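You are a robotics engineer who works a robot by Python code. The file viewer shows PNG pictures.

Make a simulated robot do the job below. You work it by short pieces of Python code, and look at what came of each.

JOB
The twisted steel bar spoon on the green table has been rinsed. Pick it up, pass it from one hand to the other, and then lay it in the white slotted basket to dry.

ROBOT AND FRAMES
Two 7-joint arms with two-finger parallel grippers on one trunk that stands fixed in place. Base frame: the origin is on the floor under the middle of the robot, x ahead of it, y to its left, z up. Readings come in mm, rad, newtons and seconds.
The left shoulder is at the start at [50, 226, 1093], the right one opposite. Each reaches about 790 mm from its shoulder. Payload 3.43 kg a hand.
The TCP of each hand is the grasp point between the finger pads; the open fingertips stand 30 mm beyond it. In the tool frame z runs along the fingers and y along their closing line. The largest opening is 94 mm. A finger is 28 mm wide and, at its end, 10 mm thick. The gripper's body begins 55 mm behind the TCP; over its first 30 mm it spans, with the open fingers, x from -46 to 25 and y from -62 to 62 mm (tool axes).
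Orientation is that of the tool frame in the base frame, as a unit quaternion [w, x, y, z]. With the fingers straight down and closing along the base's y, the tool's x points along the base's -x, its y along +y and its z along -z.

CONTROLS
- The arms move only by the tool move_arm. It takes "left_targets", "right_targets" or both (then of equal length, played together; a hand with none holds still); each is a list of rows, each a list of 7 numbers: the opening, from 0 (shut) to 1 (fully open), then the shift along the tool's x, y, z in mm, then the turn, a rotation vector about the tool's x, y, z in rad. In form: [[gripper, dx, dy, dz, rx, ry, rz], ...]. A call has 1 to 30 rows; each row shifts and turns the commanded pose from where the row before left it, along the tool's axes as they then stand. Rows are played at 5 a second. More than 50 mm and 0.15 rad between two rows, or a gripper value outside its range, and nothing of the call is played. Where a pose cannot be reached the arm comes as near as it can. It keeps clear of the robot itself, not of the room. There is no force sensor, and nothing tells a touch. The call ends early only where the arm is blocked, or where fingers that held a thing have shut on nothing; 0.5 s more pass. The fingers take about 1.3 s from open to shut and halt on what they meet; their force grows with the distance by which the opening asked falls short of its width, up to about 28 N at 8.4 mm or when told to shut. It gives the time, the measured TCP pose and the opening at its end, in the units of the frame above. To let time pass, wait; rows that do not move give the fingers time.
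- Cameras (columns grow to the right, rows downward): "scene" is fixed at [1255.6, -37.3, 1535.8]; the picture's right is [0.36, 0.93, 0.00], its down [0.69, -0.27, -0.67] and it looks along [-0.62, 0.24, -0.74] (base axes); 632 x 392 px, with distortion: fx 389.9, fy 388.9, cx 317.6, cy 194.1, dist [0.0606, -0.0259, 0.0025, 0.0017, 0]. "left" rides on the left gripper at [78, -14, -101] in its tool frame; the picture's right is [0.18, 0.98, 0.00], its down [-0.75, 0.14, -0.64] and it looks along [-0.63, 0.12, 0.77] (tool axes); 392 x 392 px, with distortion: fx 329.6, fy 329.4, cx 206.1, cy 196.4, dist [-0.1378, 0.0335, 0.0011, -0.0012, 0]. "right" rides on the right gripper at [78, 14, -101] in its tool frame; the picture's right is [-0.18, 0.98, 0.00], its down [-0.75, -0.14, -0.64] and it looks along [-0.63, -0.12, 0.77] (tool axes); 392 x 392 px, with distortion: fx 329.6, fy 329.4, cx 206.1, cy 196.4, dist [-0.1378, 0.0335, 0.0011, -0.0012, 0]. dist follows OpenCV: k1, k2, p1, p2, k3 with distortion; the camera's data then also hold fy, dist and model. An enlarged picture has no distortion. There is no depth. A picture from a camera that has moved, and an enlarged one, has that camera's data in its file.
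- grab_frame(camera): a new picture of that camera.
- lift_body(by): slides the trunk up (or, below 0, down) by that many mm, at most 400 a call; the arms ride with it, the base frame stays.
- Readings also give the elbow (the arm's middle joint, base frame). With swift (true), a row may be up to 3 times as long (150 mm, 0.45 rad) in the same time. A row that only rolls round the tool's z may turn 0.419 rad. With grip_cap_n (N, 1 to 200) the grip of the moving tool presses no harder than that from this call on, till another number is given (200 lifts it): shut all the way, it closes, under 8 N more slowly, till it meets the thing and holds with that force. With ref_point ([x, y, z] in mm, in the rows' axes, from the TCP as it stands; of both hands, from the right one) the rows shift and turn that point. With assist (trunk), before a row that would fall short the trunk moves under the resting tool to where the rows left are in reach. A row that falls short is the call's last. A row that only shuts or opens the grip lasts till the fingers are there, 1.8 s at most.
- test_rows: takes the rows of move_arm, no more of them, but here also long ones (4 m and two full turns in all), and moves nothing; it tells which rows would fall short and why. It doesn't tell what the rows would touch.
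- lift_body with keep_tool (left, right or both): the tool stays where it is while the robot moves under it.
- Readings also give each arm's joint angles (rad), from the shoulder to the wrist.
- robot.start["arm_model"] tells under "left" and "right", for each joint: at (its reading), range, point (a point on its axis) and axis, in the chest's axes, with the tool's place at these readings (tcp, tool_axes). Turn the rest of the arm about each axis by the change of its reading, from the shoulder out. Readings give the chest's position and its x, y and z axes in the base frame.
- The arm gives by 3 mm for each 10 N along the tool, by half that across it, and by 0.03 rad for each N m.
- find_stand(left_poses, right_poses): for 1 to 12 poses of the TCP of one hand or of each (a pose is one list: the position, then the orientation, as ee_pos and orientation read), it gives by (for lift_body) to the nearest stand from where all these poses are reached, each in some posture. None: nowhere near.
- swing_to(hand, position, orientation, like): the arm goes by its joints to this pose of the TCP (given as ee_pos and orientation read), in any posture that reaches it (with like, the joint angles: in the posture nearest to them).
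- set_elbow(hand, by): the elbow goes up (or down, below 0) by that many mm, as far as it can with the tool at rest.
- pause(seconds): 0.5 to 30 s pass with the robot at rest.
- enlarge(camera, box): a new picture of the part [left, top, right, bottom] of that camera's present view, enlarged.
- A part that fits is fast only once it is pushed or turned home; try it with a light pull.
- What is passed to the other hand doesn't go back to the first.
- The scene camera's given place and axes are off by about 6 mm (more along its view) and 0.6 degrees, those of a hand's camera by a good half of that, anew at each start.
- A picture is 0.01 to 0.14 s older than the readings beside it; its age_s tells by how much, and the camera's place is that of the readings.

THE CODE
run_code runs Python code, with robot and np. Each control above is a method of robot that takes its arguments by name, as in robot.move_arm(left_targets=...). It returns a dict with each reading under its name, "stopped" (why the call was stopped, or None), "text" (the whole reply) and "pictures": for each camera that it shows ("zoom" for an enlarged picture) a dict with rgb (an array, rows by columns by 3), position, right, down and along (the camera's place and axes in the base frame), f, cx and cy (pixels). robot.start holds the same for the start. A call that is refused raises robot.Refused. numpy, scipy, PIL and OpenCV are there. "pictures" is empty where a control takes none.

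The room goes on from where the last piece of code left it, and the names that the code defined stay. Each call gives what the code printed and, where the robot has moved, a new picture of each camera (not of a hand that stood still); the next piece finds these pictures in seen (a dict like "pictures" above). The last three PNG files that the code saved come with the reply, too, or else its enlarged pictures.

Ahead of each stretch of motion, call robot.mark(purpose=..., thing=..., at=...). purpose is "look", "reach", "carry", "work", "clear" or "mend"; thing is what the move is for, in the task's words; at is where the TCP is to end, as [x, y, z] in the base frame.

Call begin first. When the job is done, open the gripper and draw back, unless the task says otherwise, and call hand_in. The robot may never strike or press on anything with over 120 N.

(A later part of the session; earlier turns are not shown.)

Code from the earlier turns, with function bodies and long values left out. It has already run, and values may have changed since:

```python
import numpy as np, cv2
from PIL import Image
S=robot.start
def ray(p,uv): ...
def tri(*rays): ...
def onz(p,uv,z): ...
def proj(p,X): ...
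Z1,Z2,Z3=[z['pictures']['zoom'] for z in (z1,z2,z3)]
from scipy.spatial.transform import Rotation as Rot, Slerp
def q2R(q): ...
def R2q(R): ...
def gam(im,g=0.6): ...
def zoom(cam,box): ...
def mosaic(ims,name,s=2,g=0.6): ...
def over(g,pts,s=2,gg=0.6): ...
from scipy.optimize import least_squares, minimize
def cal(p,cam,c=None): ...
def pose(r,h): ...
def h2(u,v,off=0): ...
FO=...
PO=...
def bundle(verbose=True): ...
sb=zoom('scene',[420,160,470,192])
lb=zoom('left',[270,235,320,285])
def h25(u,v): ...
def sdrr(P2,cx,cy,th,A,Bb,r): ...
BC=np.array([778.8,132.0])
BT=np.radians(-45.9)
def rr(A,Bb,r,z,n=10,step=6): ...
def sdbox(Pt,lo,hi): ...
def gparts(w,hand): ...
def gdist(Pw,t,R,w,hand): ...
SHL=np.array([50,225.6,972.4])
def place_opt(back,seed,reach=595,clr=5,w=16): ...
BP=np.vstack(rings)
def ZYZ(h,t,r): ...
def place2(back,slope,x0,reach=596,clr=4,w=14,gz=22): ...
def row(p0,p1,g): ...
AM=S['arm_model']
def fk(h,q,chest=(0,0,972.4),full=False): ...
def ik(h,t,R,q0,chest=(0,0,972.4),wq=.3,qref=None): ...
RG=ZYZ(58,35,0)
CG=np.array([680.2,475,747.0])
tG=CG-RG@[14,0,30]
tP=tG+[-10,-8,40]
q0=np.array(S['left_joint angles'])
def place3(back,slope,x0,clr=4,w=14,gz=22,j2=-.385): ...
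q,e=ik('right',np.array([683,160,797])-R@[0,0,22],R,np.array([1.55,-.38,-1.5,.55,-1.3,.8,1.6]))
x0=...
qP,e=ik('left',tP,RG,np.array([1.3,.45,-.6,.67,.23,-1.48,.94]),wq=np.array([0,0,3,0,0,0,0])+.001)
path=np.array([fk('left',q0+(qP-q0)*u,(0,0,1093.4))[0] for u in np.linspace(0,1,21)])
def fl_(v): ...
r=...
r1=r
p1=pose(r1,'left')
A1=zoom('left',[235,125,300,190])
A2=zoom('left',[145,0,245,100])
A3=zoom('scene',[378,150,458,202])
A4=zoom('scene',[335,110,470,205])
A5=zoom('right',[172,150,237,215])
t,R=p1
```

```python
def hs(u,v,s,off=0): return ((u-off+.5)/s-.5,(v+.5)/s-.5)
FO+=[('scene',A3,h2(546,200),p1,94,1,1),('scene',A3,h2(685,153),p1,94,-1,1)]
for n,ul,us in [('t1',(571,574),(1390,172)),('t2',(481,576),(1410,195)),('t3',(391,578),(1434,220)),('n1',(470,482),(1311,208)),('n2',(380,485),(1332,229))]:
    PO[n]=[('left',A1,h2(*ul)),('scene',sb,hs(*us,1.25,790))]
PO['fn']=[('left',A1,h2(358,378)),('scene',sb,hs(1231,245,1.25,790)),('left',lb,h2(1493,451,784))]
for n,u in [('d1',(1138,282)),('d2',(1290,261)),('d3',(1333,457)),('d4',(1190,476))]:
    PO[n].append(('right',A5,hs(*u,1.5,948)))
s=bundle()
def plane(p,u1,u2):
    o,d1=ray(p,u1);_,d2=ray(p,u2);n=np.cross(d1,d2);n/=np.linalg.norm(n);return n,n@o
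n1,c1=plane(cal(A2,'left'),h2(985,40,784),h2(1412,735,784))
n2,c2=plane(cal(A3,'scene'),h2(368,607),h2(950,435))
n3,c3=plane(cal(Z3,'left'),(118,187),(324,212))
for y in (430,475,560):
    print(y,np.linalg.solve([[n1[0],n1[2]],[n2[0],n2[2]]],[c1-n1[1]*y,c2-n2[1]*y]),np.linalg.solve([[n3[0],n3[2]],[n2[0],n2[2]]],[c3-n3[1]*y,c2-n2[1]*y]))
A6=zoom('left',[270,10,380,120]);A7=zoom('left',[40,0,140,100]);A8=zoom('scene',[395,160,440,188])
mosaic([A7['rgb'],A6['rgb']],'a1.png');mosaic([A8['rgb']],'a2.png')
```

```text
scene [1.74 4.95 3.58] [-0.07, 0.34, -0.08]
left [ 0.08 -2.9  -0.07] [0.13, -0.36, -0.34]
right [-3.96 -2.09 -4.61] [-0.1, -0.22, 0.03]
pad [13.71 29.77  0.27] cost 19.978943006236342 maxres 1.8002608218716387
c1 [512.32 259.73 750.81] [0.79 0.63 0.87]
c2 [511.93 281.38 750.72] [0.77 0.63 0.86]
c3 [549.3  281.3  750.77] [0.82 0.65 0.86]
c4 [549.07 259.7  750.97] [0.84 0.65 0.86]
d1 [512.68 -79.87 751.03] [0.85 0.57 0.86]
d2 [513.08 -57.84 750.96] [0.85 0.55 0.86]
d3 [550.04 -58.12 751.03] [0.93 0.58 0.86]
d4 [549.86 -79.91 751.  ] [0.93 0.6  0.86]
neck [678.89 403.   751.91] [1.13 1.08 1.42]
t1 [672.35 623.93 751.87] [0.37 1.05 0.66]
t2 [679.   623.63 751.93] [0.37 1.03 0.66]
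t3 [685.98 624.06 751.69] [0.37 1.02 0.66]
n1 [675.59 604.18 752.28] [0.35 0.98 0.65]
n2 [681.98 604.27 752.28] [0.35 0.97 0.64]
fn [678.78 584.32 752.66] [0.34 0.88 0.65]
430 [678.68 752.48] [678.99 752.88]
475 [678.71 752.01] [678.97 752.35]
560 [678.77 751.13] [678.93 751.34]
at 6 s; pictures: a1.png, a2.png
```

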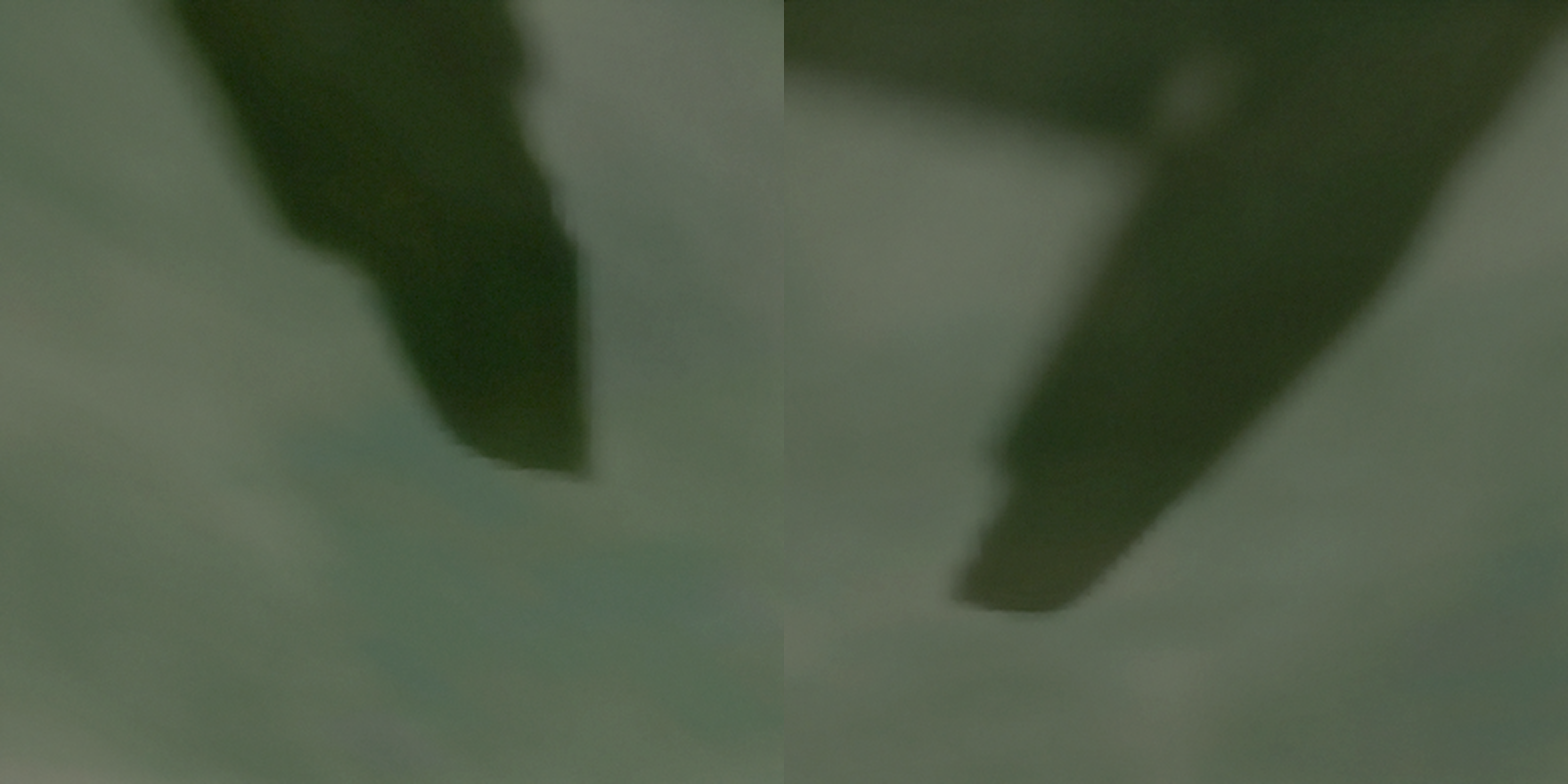

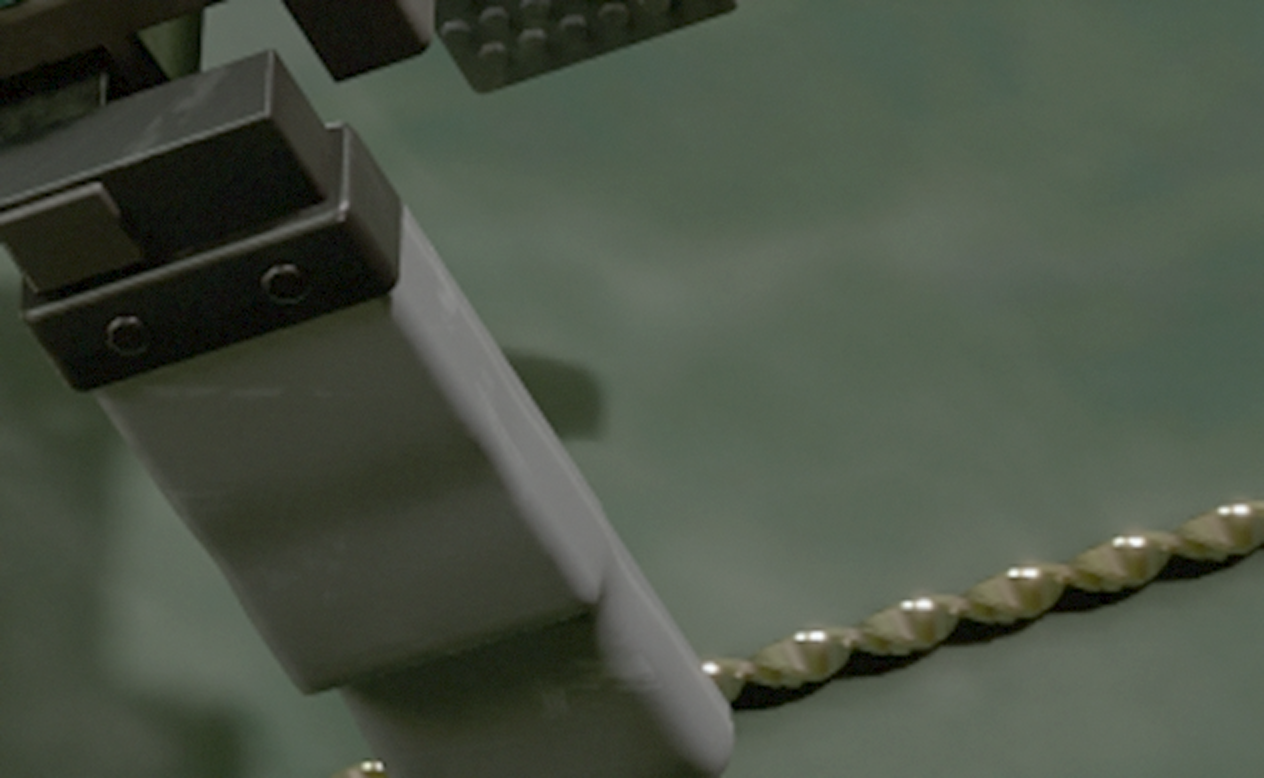

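```python
Xs,e=tri(ray(cal(A8,'scene'),h2(600,440)),ray(cal(A6,'left'),h2(950,603,784)));print(Xs,e)
assert 746<Xs[2]<751
def ease(n): 
    u=np.arange(1,n+1)/n; return u*u*(3-2*u)
def lin(p0,p1,us):
    sl=Slerp([0,1],Rot.from_matrix([p0[1],p1[1]]))
    return [(p0[0]+(p1[0]-p0[0])*u,sl(min(max(u,0),1)).as_matrix()) for u in us]
def rows(p0,ps,gs):
    gs=np.broadcast_to(gs,(len(ps),));out=[]
    for p,g_ in zip(ps,gs): out.append(row(p0,p,g_));p0=p
    return out
CG=np.array([678.7,475,Xs[2]+0.6]);tG=CG-RG@[13.7,0,29.8]
rw=rows(p1,lin(p1,(tG,RG),ease(7)),[.85,.7,.55,.42,.3,.3,.3])
print(robot.test_rows(left_targets=rw)['text'])
robot.mark(purpose='reach',thing='twisted steel bar spoon',at=fl_(tG))
r=robot.move_arm(left_targets=rw);print(r['text'])
r2=r;p2=pose(r,'left');t,R=p2;w=r['left_width']
print('corners',t+R@[13.7,w/2,29.8],t+R@[13.7,-w/2,29.8])
C1=zoom('left',[160,65,280,185]);C2=zoom('scene',[392,170,437,198])
mosaic([C1['rgb']],'a1.png');Image.fromarray(over(cal(C2,'scene'),[t+R@[sx,sy,29.8] for sx in(-13.7,13.7) for sy in(-w/2-10,-w/2,w/2)])).save('a2.png')
```

```text
[643.11 506.5  749.54] [0.5845398319643269, 0.58453983196426]
every row is in reach
t: 7.3
left_ee_pos: [676.4, 469.4, 782.5]
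left_orientation: [0.264, -0.463, 0.833, 0.145]
left_width: 28.2
left_joint angles: [1.295, 0.4, -0.565, 0.494, 0.175, -1.328, 0.93]
left_elbow: [328.2, 334.1, 912.2]
right_ee_pos: [345.5, -27.1, 983.8]
right_orientation: [0.0, 0.001, 1.0, 0.0]
right_width: 94.0
right_joint angles: [2.107, 0.36, -1.503, 1.773, -1.023, 1.707, -1.67]
right_elbow: [299.8, -314.5, 1123.8]
left joints allow a turn about the tool's z of: [4.014, -2.094]
trunk travel left (down, up): [-1.0, 266.0]
chest position: [-0.6, -0.7, 973.2]
chest axes: [[1.0, 0.0, 0.0001], [0.0, 1.0, 0.0001], [-0.0001, -0.0001, 1.0]]
corners [667.64 481.83 750.2 ] [691.57 466.92 750.28]
at 7 s; pictures: scene, left, a1.png, a2.png
```

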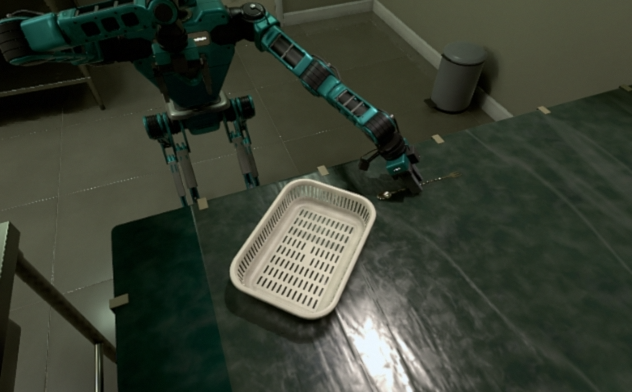

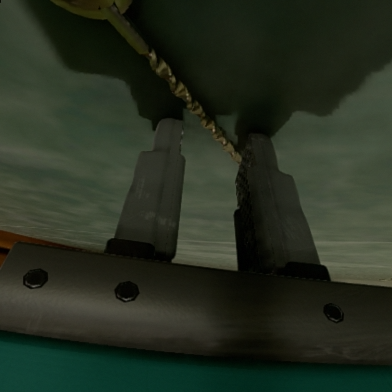

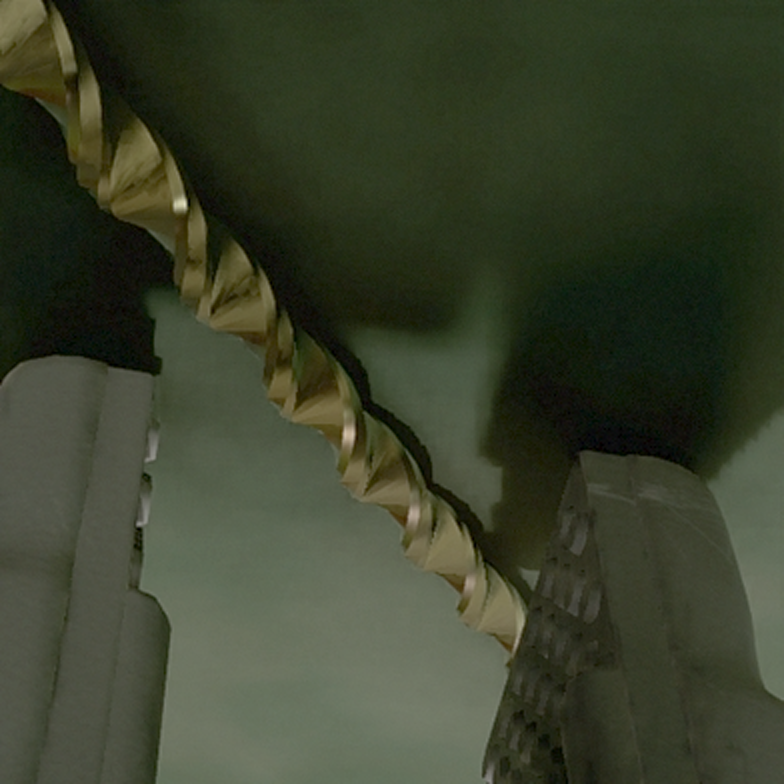

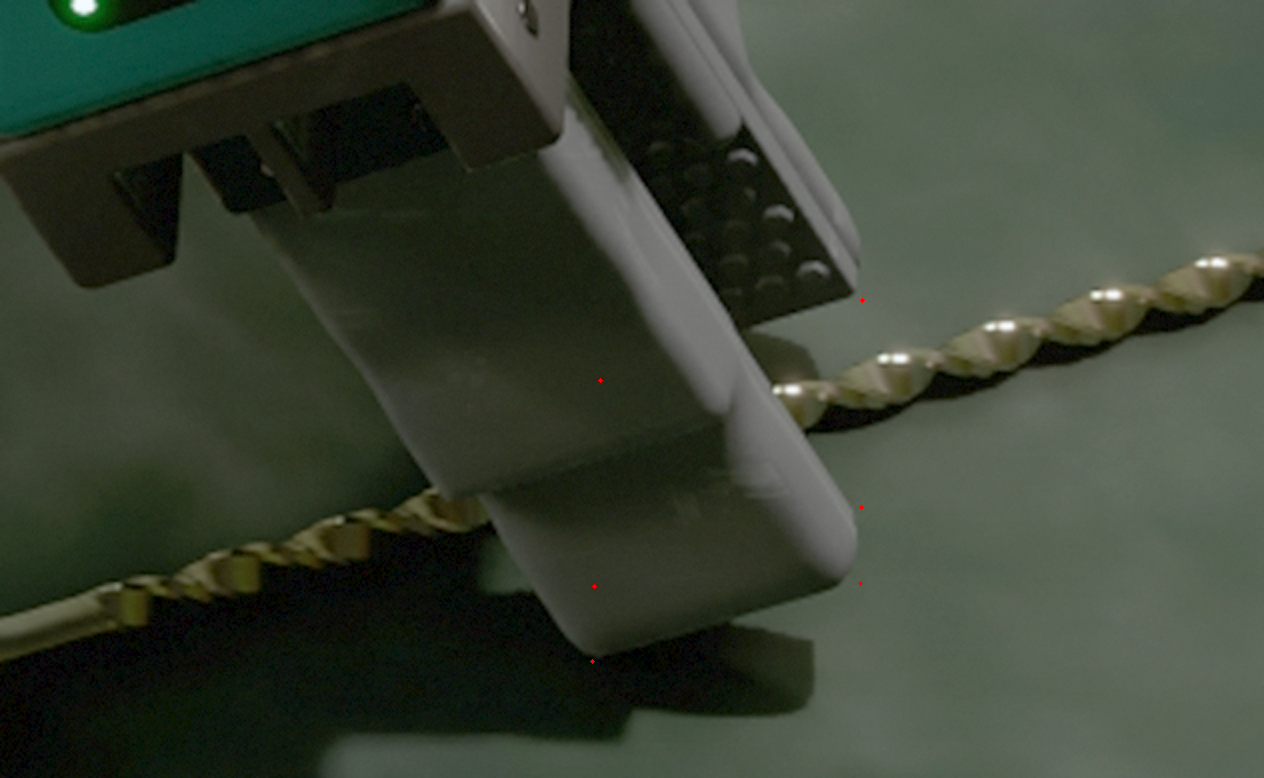

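```python
tG2=p2[0]+[-0.6,0,-1.4]
robot.mark(purpose='reach',thing='twisted steel bar spoon',at=fl_(tG2))
rw=rows(p2,[(tG2,p2[1])],[.22])+[[0,0,0,0,0,0,0]]
r=robot.move_arm(left_targets=rw,grip_cap_n=14);print(r['text'])
r3=r;p3=pose(r,'left');t,R=p3;w=r['left_width']
print('corners',t+R@[13.7,w/2,29.8],t+R@[13.7,-w/2,29.8])
C1=zoom('left',[175,85,260,170]);C2=zoom('scene',[370,150,470,212])
mosaic([C1['rgb']],'a1.png',g=.5);mosaic([C2['rgb']],'a2.png')
```

```text
t: 8.9
left_ee_pos: [676.2, 470.6, 786.2]
left_orientation: [0.267, -0.461, 0.834, 0.143]
left_width: 0.1
left_joint angles: [1.299, 0.401, -0.562, 0.503, 0.176, -1.332, 0.925]
left_elbow: [330.6, 336.7, 915.4]
right_ee_pos: [343.9, -27.9, 984.4]
right_orientation: [0.0, 0.001, 1.0, 0.001]
right_width: 94.0
right_joint angles: [2.107, 0.36, -1.503, 1.775, -1.025, 1.707, -1.669]
right_elbow: [299.8, -314.5, 1123.8]
left joints allow a turn about the tool's z of: [4.014, -2.094]
trunk travel left (down, up): [-1.0, 266.0]
chest position: [-1.2, -0.9, 974.0]
chest axes: [[1.0, 0.0, 0.0012], [0.0, 1.0, 0.0007], [-0.0012, -0.0007, 1.0]]
corners [679.58 475.58 753.96] [679.66 475.53 753.96]
at 9 s; pictures: scene, left, a1.png, a2.png
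```

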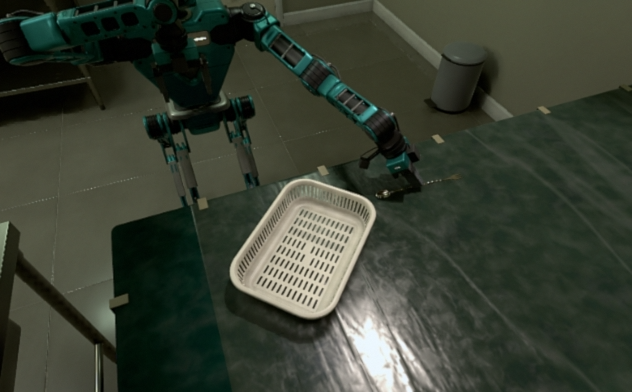

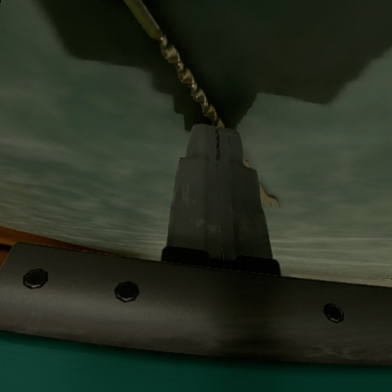

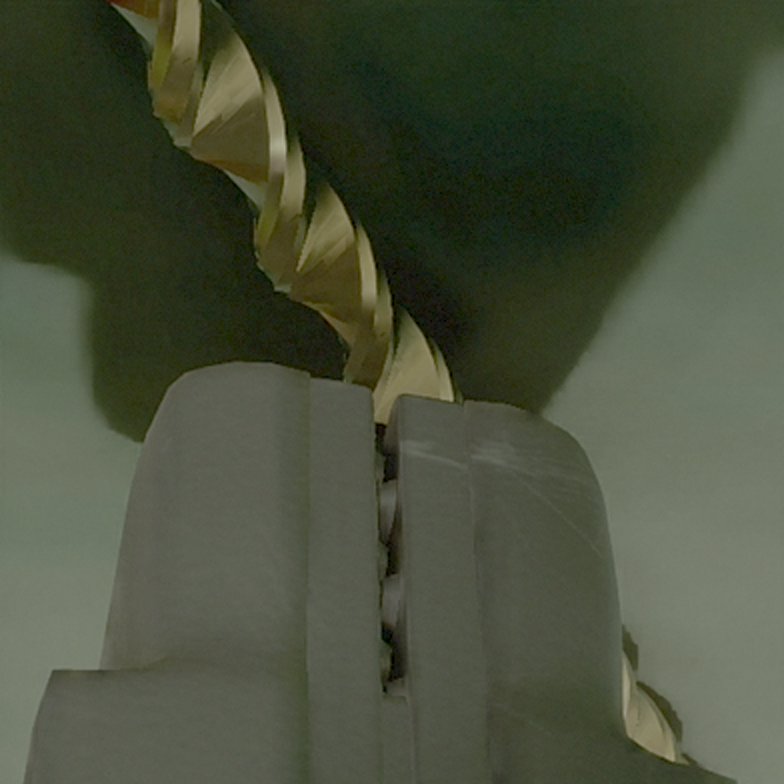

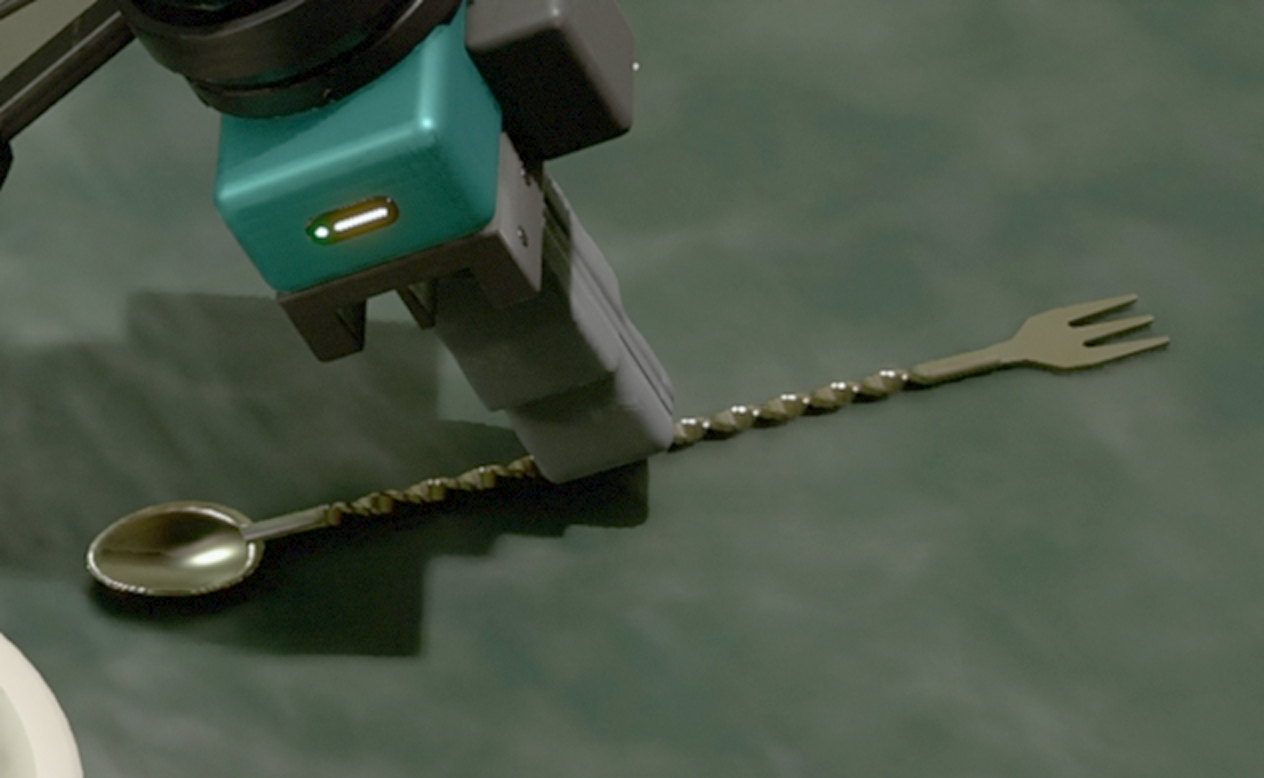

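```python
Cc=cal(C2,'scene')
Pa=onz(Cc,h2(330,515),752.5);Pb=onz(Cc,h2(912,377),751.3);print(Pa,Pb,np.degrees(np.arctan2(*(Pb-Pa)[[1,0]])),onz(Cc,h2(88,566),755),onz(Cc,h2(1153,319),752))
SHL=np.array([49.5,225,973.2])
PIV=Pb-[0.3,3,0];ZT=749.0;WO=24.
def rake_pose(hs_,gap,z,L=590):
    # hs_: spoon heading; the far pad lies 'gap' mm beyond the shaft's side
    hh=min(60,hs_);ds=np.array([np.cos(np.radians(hs_)),np.sin(np.radians(hs_)),0])
    for be in np.arange(2,50,.1):
        R=ZYZ(hh,be,0)
        c=PIV-ds*136+R[:,1]*(WO/2-2.5-gap);c[2]=z
        t=c-R@[13.7,0,29.8]
        if np.linalg.norm(t-190*R[:,2]-SHL)<L: break
    return (t,R),be
h0=np.degrees(np.arctan2(*(Pb-Pa)[[1,0]]))
pc=(tG2,p2[1])
pa,be=rake_pose(h0,7,ZT+.4);print(pa[0],be)
ps=[(tG2+[0,0,9],p2[1]),lin((tG2+[0,0,11],p2[1]),(pa[0]+[0,0,11],pa[1]),[.4])[0],lin((tG2+[0,0,11],p2[1]),(pa[0]+[0,0,11],pa[1]),[.85])[0],(pa[0]+[0,0,7],pa[1]),(pa[0]+[0,0,2.5],pa[1]),pa]
gs=[0]+[WO/94]*5
N=16
for u in (0.5*ease(N)+0.5*np.arange(1,N+1)/N):
    hs_=(h0+3)+(48-h0-3)*u
    p_,be=rake_pose(hs_,0,ZT+.4);ps.append(p_);gs.append(WO/94);print(round(hs_,1),p_[0],round(be,1))
rw=rows(pc,ps,gs)
print(np.abs(np.array(rw)[:,1:]).max(0),len(rw))
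print(robot.test_rows(left_targets=rw)['text'])
```

```text
[675.83 421.51 752.5 ] [685.05 562.75 751.3 ] 86.26546636214509 [672.05 364.86 755.  ] [689.69 622.75 752.  ]
[672.55 423.25 782.11] 28.800000000000026
87.7 [670.22 426.96 782.14] 28.0
85.8 [666.16 428.16 782.19] 26.1
83.5 [661.34 429.76 782.2 ] 23.9
80.9 [655.86 431.74 782.15] 21.6
78.0 [649.86 434.12 782.05] 19.3
75.0 [643.55 436.98 781.9 ] 16.9
71.8 [637.02 440.24 781.69] 14.6
68.6 [630.46 443.89 781.45] 12.4
65.4 [624.   447.83 781.18] 10.4
62.3 [617.78 451.99 780.91] 8.6
59.2 [612.12 456.31 780.65] 7.0
56.4 [607.42 460.59 780.43] 5.8
53.8 [603.31 464.65 780.24] 4.8
51.5 [599.78 468.3  780.1 ] 4.1
49.5 [596.93 471.48 779.98] 3.5
48.0 [594.73 473.96 779.92] 3.2
[15.38  9.49 11.35  0.01  0.05  0.05] 22
every row is in reach
at 9 s; pictures: scene
```

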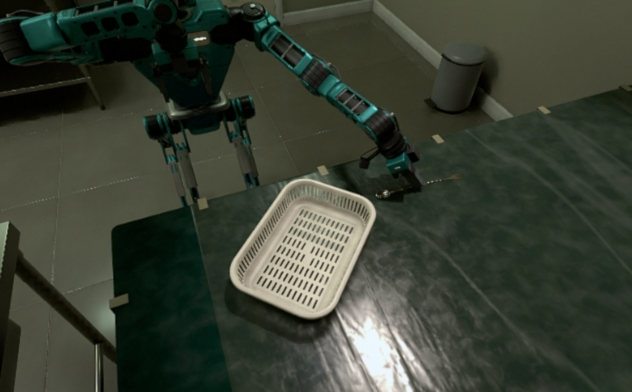

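```python
def rake_pose(hs_,gap,z,L=589):
    hh=min(60,hs_);ds=np.array([np.cos(np.radians(hs_)),np.sin(np.radians(hs_)),0])
    for be in np.arange(2,50,.1):
        R=ZYZ(hh,be,0)
        c=PIV-ds*129+R[:,1]*(WO/2-2.5-gap);c[2]=z
        t=c-R@[13.7,0,29.8]
        if np.linalg.norm(t-190*R[:,2]-SHL)<L: break
    return (t,R),be
pa,be=rake_pose(h0,8,ZT+.5)
up0=(tG2+[0,0,11],p2[1]);up1=(pa[0]+[0,0,11],pa[1])
ps=[(tG2+[0,0,9],p2[1]),*lin(up0,up1,[.3,.8]),(pa[0]+[0,0,8],pa[1]),(pa[0]+[0,0,3],pa[1]),pa]
rw=rows(pc,ps,[0]+[WO/94]*5)
robot.mark(purpose='mend',thing='twisted steel bar spoon',at=fl_(pa[0]))
r=robot.move_arm(left_targets=rw);print(r['text']);print(pa[0])
r4=r;p4=pose(r,'left');t,R=p4;w=r['left_width']
print('corners',t+R@[13.7,w/2,29.8],t+R@[13.7,-w/2,29.8])
C1=zoom('left',[160,65,280,185]);mosaic([C1['rgb']],'a1.png',g=.45)
```

```text
t: 10.6
left_ee_pos: [674.5, 429.5, 783.0]
left_orientation: [0.227, -0.48, 0.838, 0.128]
left_width: 23.8
left_joint angles: [1.304, 0.346, -0.541, 0.513, 0.185, -1.438, 0.974]
left_elbow: [333.4, 320.9, 914.5]
right_ee_pos: [346.3, -27.8, 986.0]
right_orientation: [0.0, 0.001, 1.0, 0.0]
right_width: 94.0
right_joint angles: [2.107, 0.36, -1.503, 1.773, -1.023, 1.707, -1.669]
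right_elbow: [299.8, -314.5, 1123.8]
left joints allow a turn about the tool's z of: [4.014, -2.094]
trunk travel left (down, up): [-1.0, 266.0]
chest position: [-0.5, -1.6, 973.2]
chest axes: [[1.0, 0.0, 0.0002], [0.0, 1.0, 0.0001], [-0.0002, -0.0001, 1.0]]
[673.42 428.94 782.14]
corners [665.93 438.19 750.31] [686.45 426.13 750.39]
at 11 s; pictures: scene, left, a1.png
```

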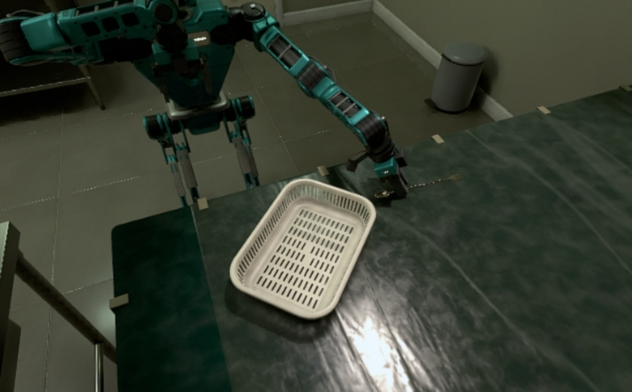

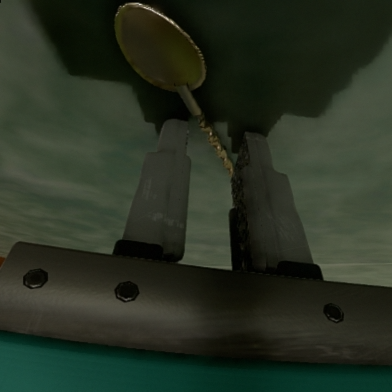

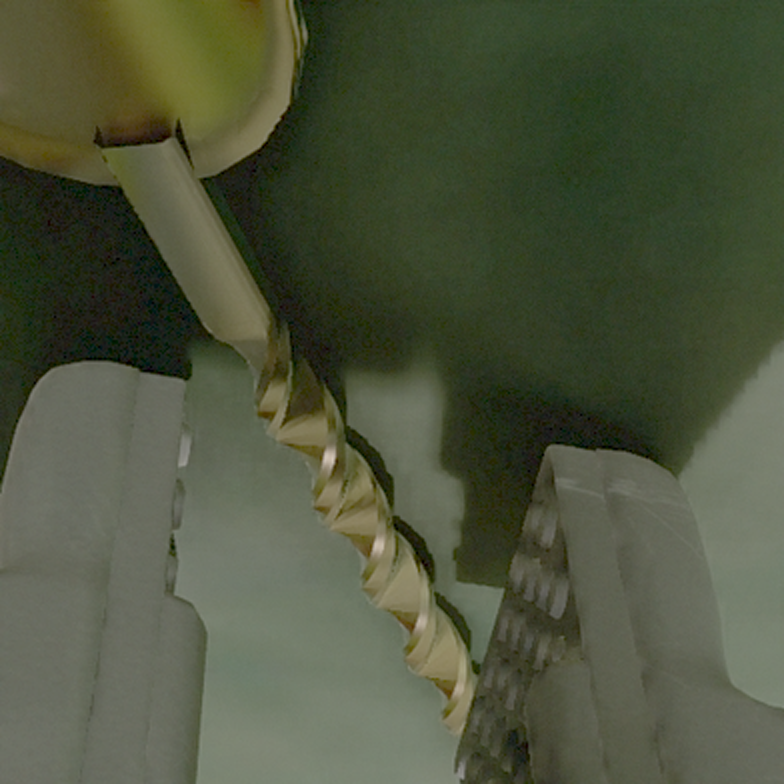

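```python
N=15;ps=[]
for u in (0.5*ease(N)+0.5*np.arange(1,N+1)/N):
    hs_=(h0+3.5)+(48-h0-3.5)*u
    p_,be=rake_pose(hs_,0,ZT+.5);ps.append(p_)
print(be,ps[-1][0])
rw=rows(pa,ps,WO/94)
tr=robot.test_rows(left_targets=rw)['text'];print(tr);assert 'every row' in tr
robot.mark(purpose='mend',thing='twisted steel bar spoon',at=fl_(ps[-1][0]))
r=robot.move_arm(left_targets=rw);print(r['text']);cmdL=ps[-1]
r5=r;p5=pose(r,'left');t,R=p5;w=r['left_width']
print('corners',t+R@[13.7,w/2,29.8],t+R@[13.7,-w/2,29.8],t+R@[-13.7,-w/2,29.8])
C1=zoom('left',[140,45,300,205]);mosaic([C1['rgb']],'a1.png',g=.45)
C2=zoom('scene',[360,140,470,208]);mosaic([C2['rgb']],'a2.png')
```

```text
5.3000000000000025 [598.66 478.33 780.44]
every row is in reach
t: 13.8
left_ee_pos: [598.5, 480.4, 780.6]
left_orientation: [0.04, -0.404, 0.914, 0.018]
left_width: 24.2
left_joint angles: [1.318, 0.518, -0.36, 0.487, 0.44, -1.71, 0.518]
left_elbow: [314.7, 367.3, 924.4]
right_ee_pos: [346.4, -27.7, 985.8]
right_orientation: [0.0, 0.001, 1.0, 0.0]
right_width: 94.0
right_joint angles: [2.107, 0.36, -1.503, 1.775, -1.023, 1.707, -1.669]
right_elbow: [299.8, -314.5, 1123.8]
left joints allow a turn about the tool's z of: [3.491, -2.618]
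trunk travel left (down, up): [-1.0, 266.0]
chest position: [-0.5, -1.5, 973.2]
chest axes: [[1.0, 0.0, 0.0002], [0.0, 1.0, 0.0], [-0.0002, 0.0, 1.0]]
corners [582.11 480.39 749.72] [600.01 464.11 749.71] [618.38 484.29 752.11]
at 14 s; pictures: scene, left, a1.png, a2.png
```

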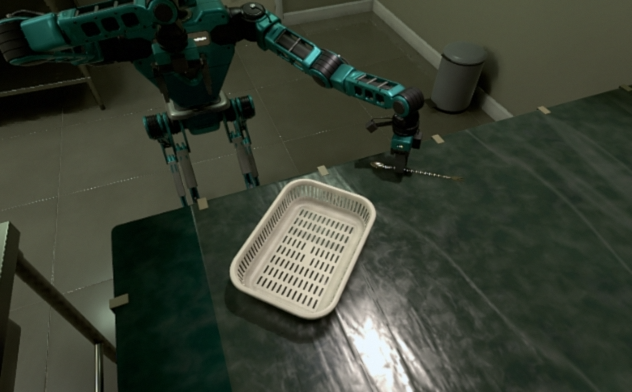

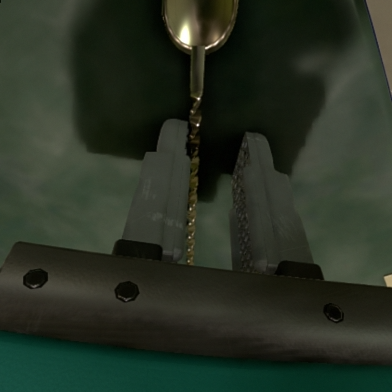

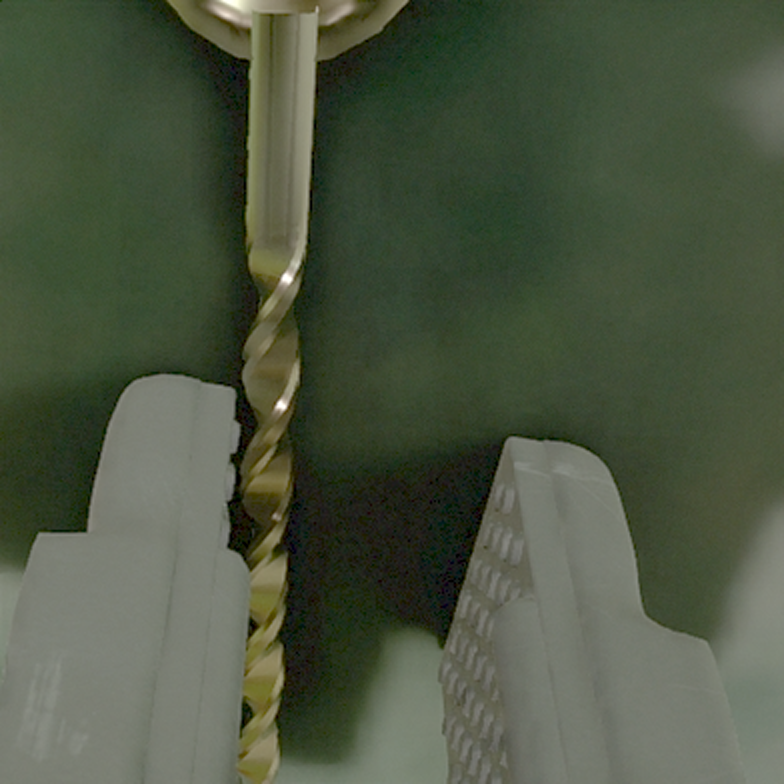

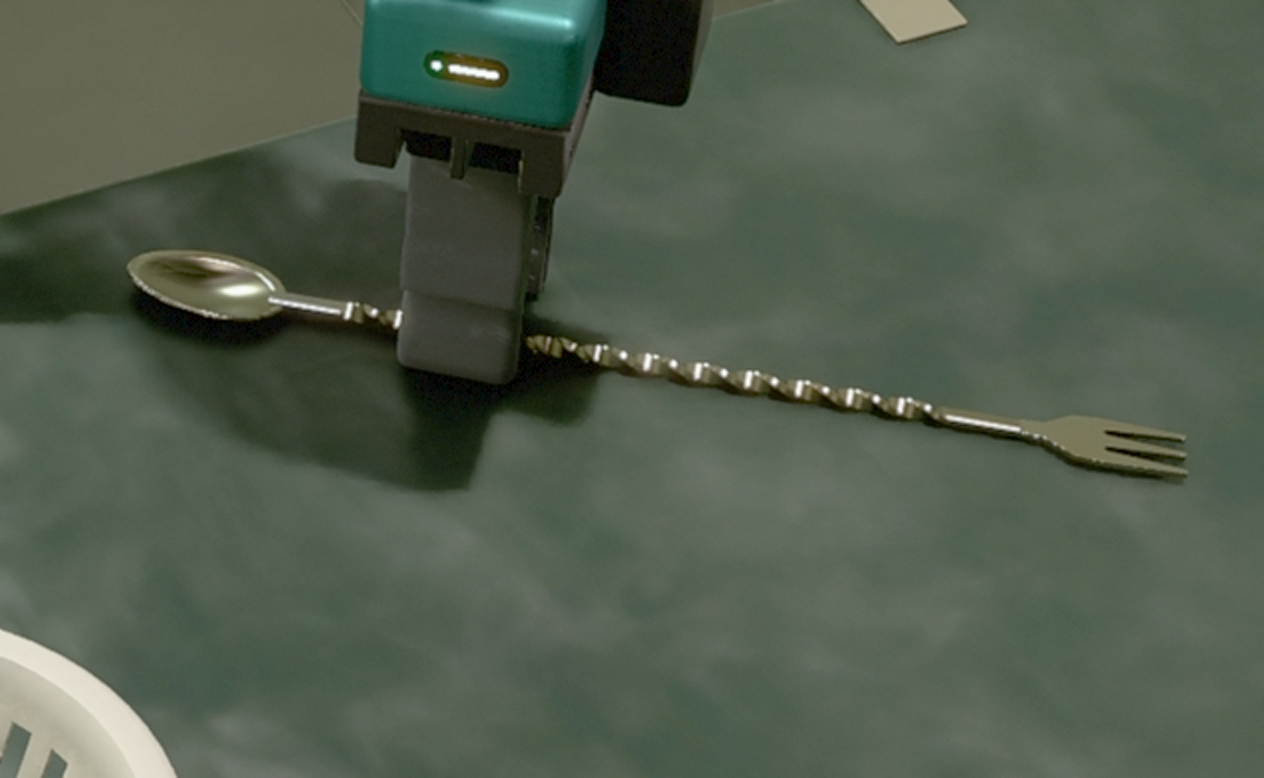

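```python
Cc=cal(C2,'scene');Cl=cal(C1,'left')
Pa=onz(Cc,h2(345,310),752.5);Pb=onz(Cc,h2(940,413),751.3);print(Pa,Pb,np.degrees(np.arctan2(*(Pb-Pa)[[1,0]])),onz(Cc,h2(128,268),755),onz(Cc,h2(1186,455),752))
La=onz(Cl,h2(278,235),752.5);Lb=onz(Cl,h2(257,760),752);print(La,Lb,np.degrees(np.arctan2(*(Lb-La)[[1,0]])))
print(tri(ray(Cc,h2(269,297)),ray(Cl,h2(284,13))))
t,R=p5;print('hand heading',np.degrees(np.arctan2(-R[1,0],-R[0,0])),[R.T@(X-t) for X in (Pa,Pb,La,Lb)])
```

```text
[587.85 450.79 752.5 ] [671.46 570.36 751.3 ] 55.03648232097652 [556.94 405.56 755.  ] [705.78 617.6  752.  ]
[588.81 452.22 752.5 ] [624.83 503.61 752.  ] 54.97090474008401
(array([578.05, 435.88, 753.87]), [1.335154664357307, 1.3351546643573968])
hand heading 47.690642356915866 [array([ 31.42, -12.07,  25.44]), array([-112.63,    6.58,   39.32]), array([ 29.71, -11.82,  25.59]), array([-32.25,  -3.87,  31.54])]
at 14 s; pictures: none, as the robot has not moved
```

```python
t,R=p5
c=t+R@[13.7,0,29.8];c[2]=748.7
for be in np.arange(2,6,.1):
    R2=ZYZ(51.7,be,0);t2=c-R2@[13.7,0,29.8]
    if np.linalg.norm(t2-190*R2[:,2]-SHL)<591.3: break
print(be,t2)
rw=[row(p5,(t2,R2),.17),[0,0,0,0,0,0,0]];print(np.array(rw[0]))
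robot.mark(purpose='reach',thing='twisted steel bar spoon',at=fl_(t2))
r=robot.move_arm(left_targets=rw,grip_cap_n=14);print(r['text'])
r6=r;p6=pose(r,'left');t,R=p6;w=r['left_width']
print('corners',t+R@[13.7,w/2,29.8],t+R@[-13.7,-w/2,29.8])
C1=zoom('left',[160,85,280,205]);mosaic([C1['rgb']],'a1.png',g=.45)
C2=zoom('scene',[360,140,470,208]);mosaic([C2['rgb']],'a2.png')
```

```text
4.8000000000000025 [597.97 481.01 779.54]
[ 0.17 -0.    0.8   1.06 -0.01  0.   -0.07]
t: 15.4
left_ee_pos: [598.5, 481.4, 780.1]
left_orientation: [0.038, -0.436, 0.899, 0.018]
left_width: 3.5
left_joint angles: [1.328, 0.515, -0.354, 0.464, 0.429, -1.705, 0.578]
left_elbow: [316.9, 369.9, 928.1]
right_ee_pos: [346.2, -27.9, 985.9]
right_orientation: [0.0, 0.001, 1.0, 0.0]
right_width: 94.0
right_joint angles: [2.107, 0.36, -1.503, 1.775, -1.023, 1.707, -1.669]
right_elbow: [299.8, -314.5, 1123.8]
left joints allow a turn about the tool's z of: [3.665, -2.443]
trunk travel left (down, up): [-1.0, 266.0]
chest position: [-0.6, -1.7, 973.2]
chest axes: [[1.0, 0.0, 0.0004], [0.0, 1.0, 0.0003], [-0.0004, -0.0003, 1.0]]
corners [590.24 473.71 749.25] [609.89 492.99 751.56]
at 15 s; pictures: scene, left, a1.png, a2.png
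```

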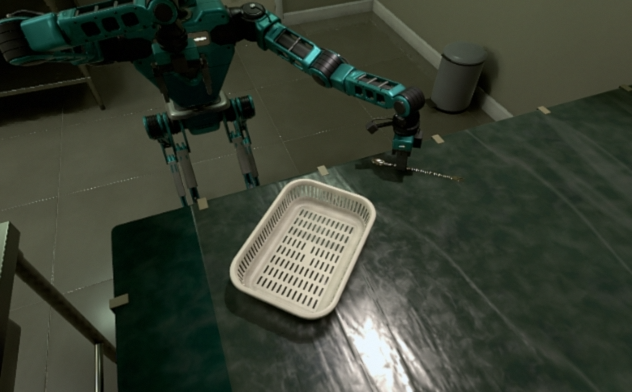

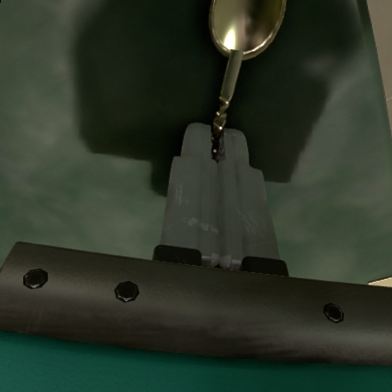

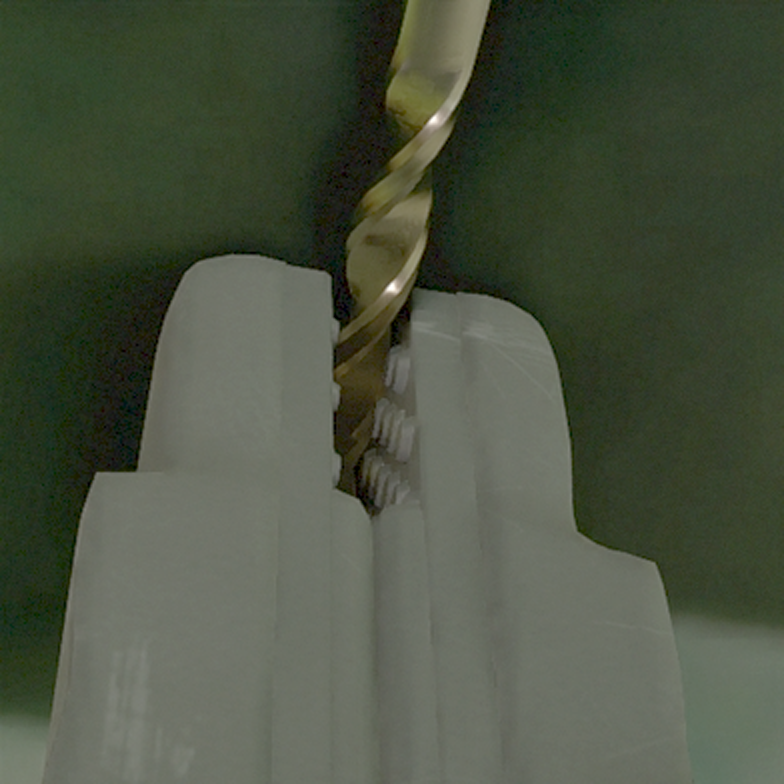

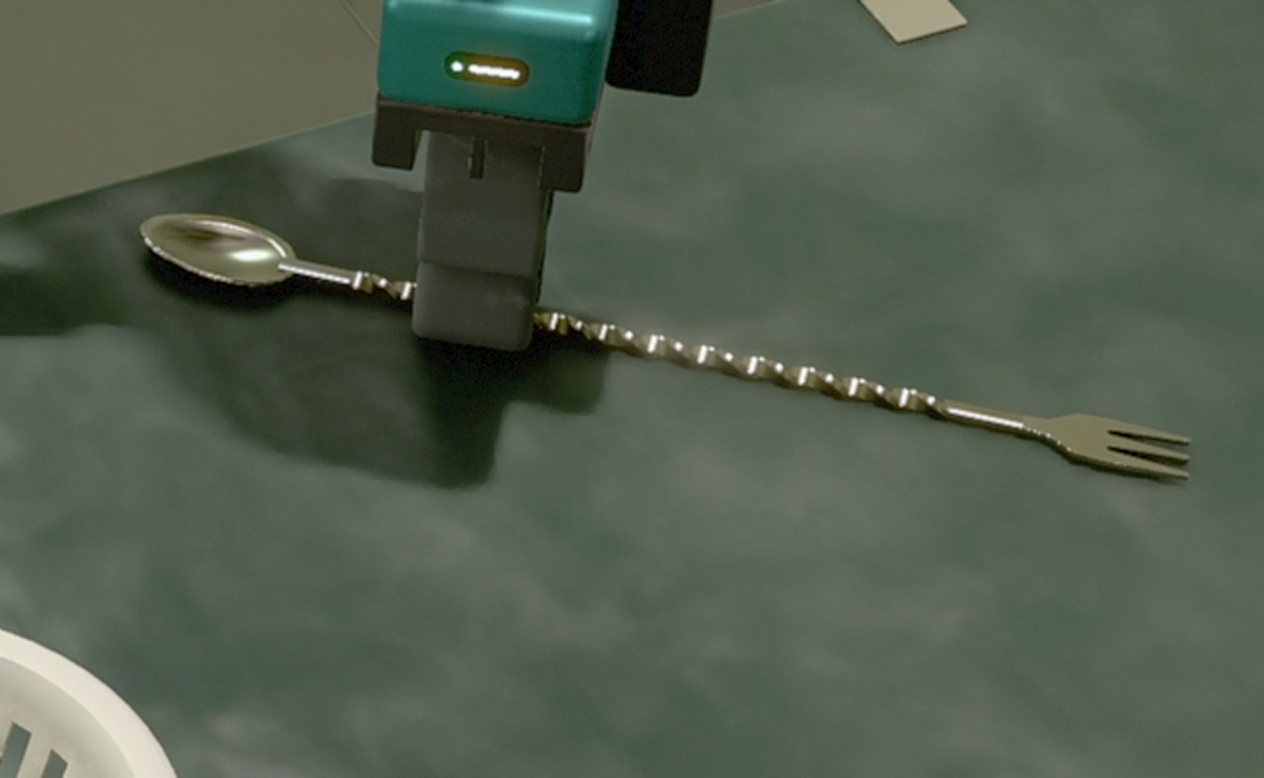

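```python
Cc=cal(C2,'scene');t,R=p6
SP={'bowltip':onz(Cc,h2(141,229),755.5),'tw0':onz(Cc,h2(354,279),752.6),'tw1':onz(Cc,h2(945,408),751.4),'forktip':onz(Cc,h2(1189,458),751.6)}
SPL={k:R.T@(v-t) for k,v in SP.items()};print(SPL)
pu=(t+[-3,-7,25],R)
robot.mark(purpose='carry',thing='twisted steel bar spoon',at=fl_(pu[0]))
r=robot.move_arm(left_targets=rows(p6,lin(p6,pu,[.15,.55,1]),0));print(r['text'])
r7=r;p7=pose(r,'left');t,R=p7
C1=zoom('left',[160,85,280,205]);mosaic([C1['rgb']],'a1.png',g=.45)
C2=zoom('scene',[360,135,470,203]);Image.fromarray(over(cal(C2,'scene'),[t+R@v for v in SPL.values()])).save('a2.png')
```

```text
{'bowltip': array([86.74,  0.16, 17.37]), 'tw0': array([32.59,  1.07, 24.85]), 'tw1': array([-113.22,   -0.18,   38.35]), 'forktip': array([-171.2 ,   -0.28,   43.04])}
t: 16.4
left_ee_pos: [594.4, 474.1, 803.7]
left_orientation: [0.037, -0.437, 0.899, 0.018]
left_width: 4.9
left_joint angles: [1.319, 0.527, -0.344, 0.567, 0.433, -1.792, 0.609]
left_elbow: [313.1, 369.4, 926.1]
right_ee_pos: [346.5, -27.7, 985.9]
right_orientation: [0.0, 0.001, 1.0, 0.0]
right_width: 94.0
right_joint angles: [2.107, 0.36, -1.503, 1.773, -1.023, 1.707, -1.669]
right_elbow: [299.8, -314.5, 1123.8]
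left joints allow a turn about the tool's z of: [3.665, -2.443]
trunk travel left (down, up): [-1.0, 266.0]
chest position: [-0.4, -1.5, 973.2]
chest axes: [[1.0, 0.0, 0.0], [0.0, 1.0, 0.0], [0.0, 0.0, 1.0]]
at 17 s; pictures: scene, left, a1.png, a2.png
```

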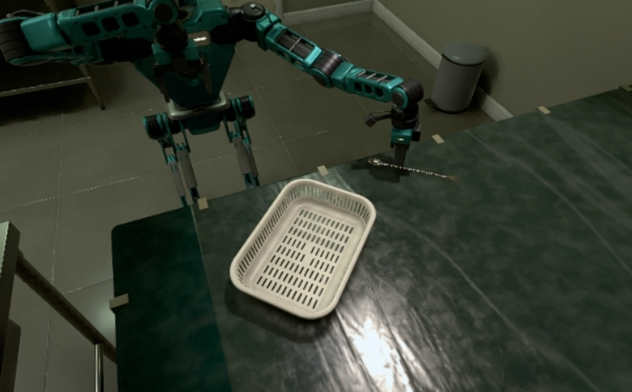

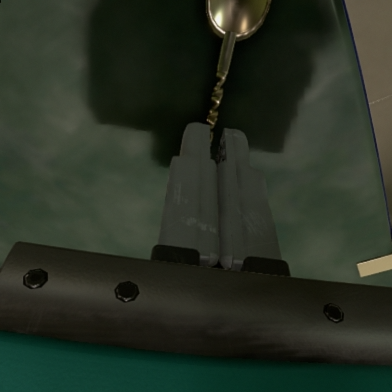

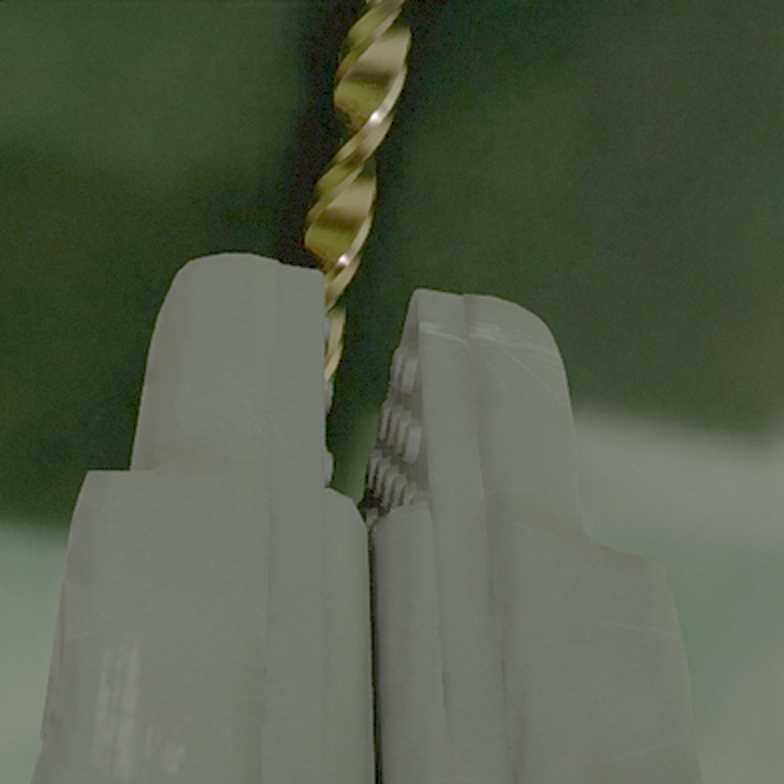

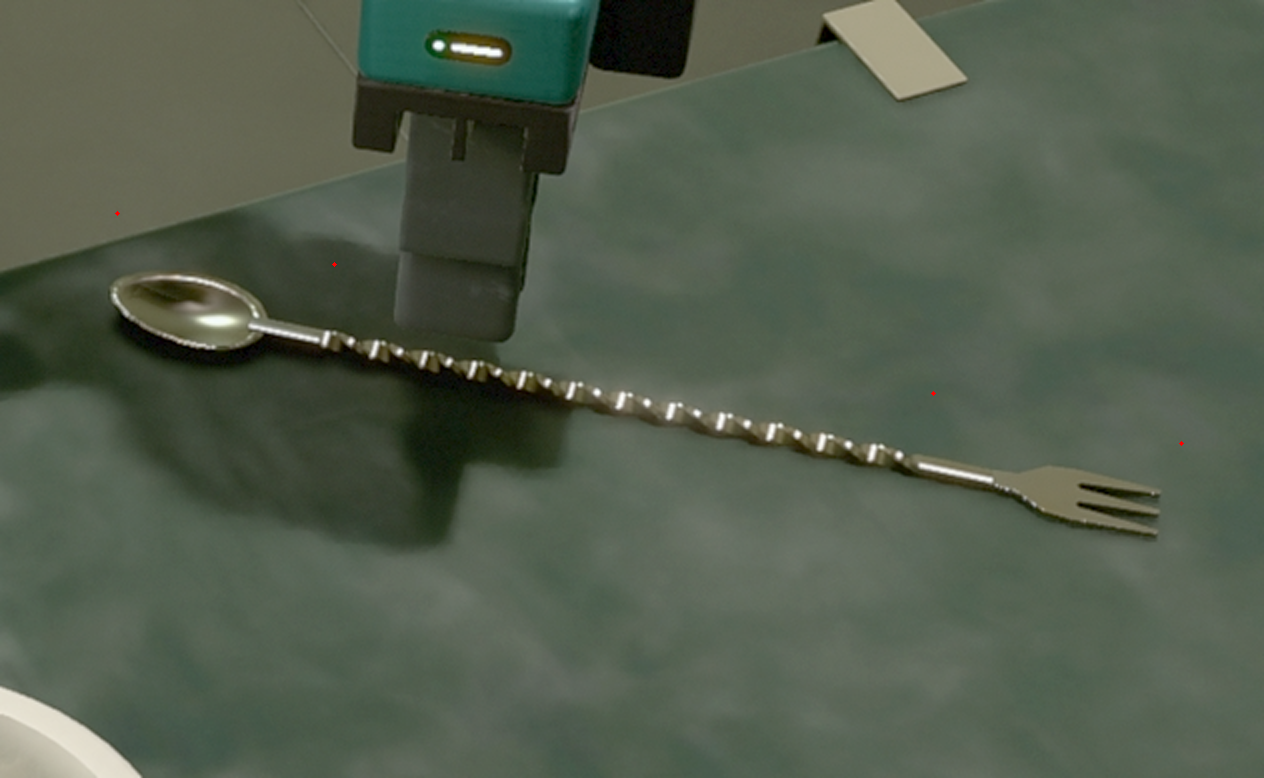

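```python
import time
g_=robot.grab_frame(camera='left');print(g_['text'],[k for k in g_])
r=robot.pause(seconds=0.5);print(r['t'],r['left_width'],r['left_ee_pos'])
C1=zoom('left',[160,85,280,205]);C3=zoom('left',[150,150,290,290]);mosaic([C1['rgb'],C3['rgb']],'a1.png',g=.45)
```

```text
taken ['stopped', 'text', 'taken', 'pictures']
17.0 0.2 [594.6, 474.1, 803.6]
at 17 s; pictures: scene, left, a1.png
```

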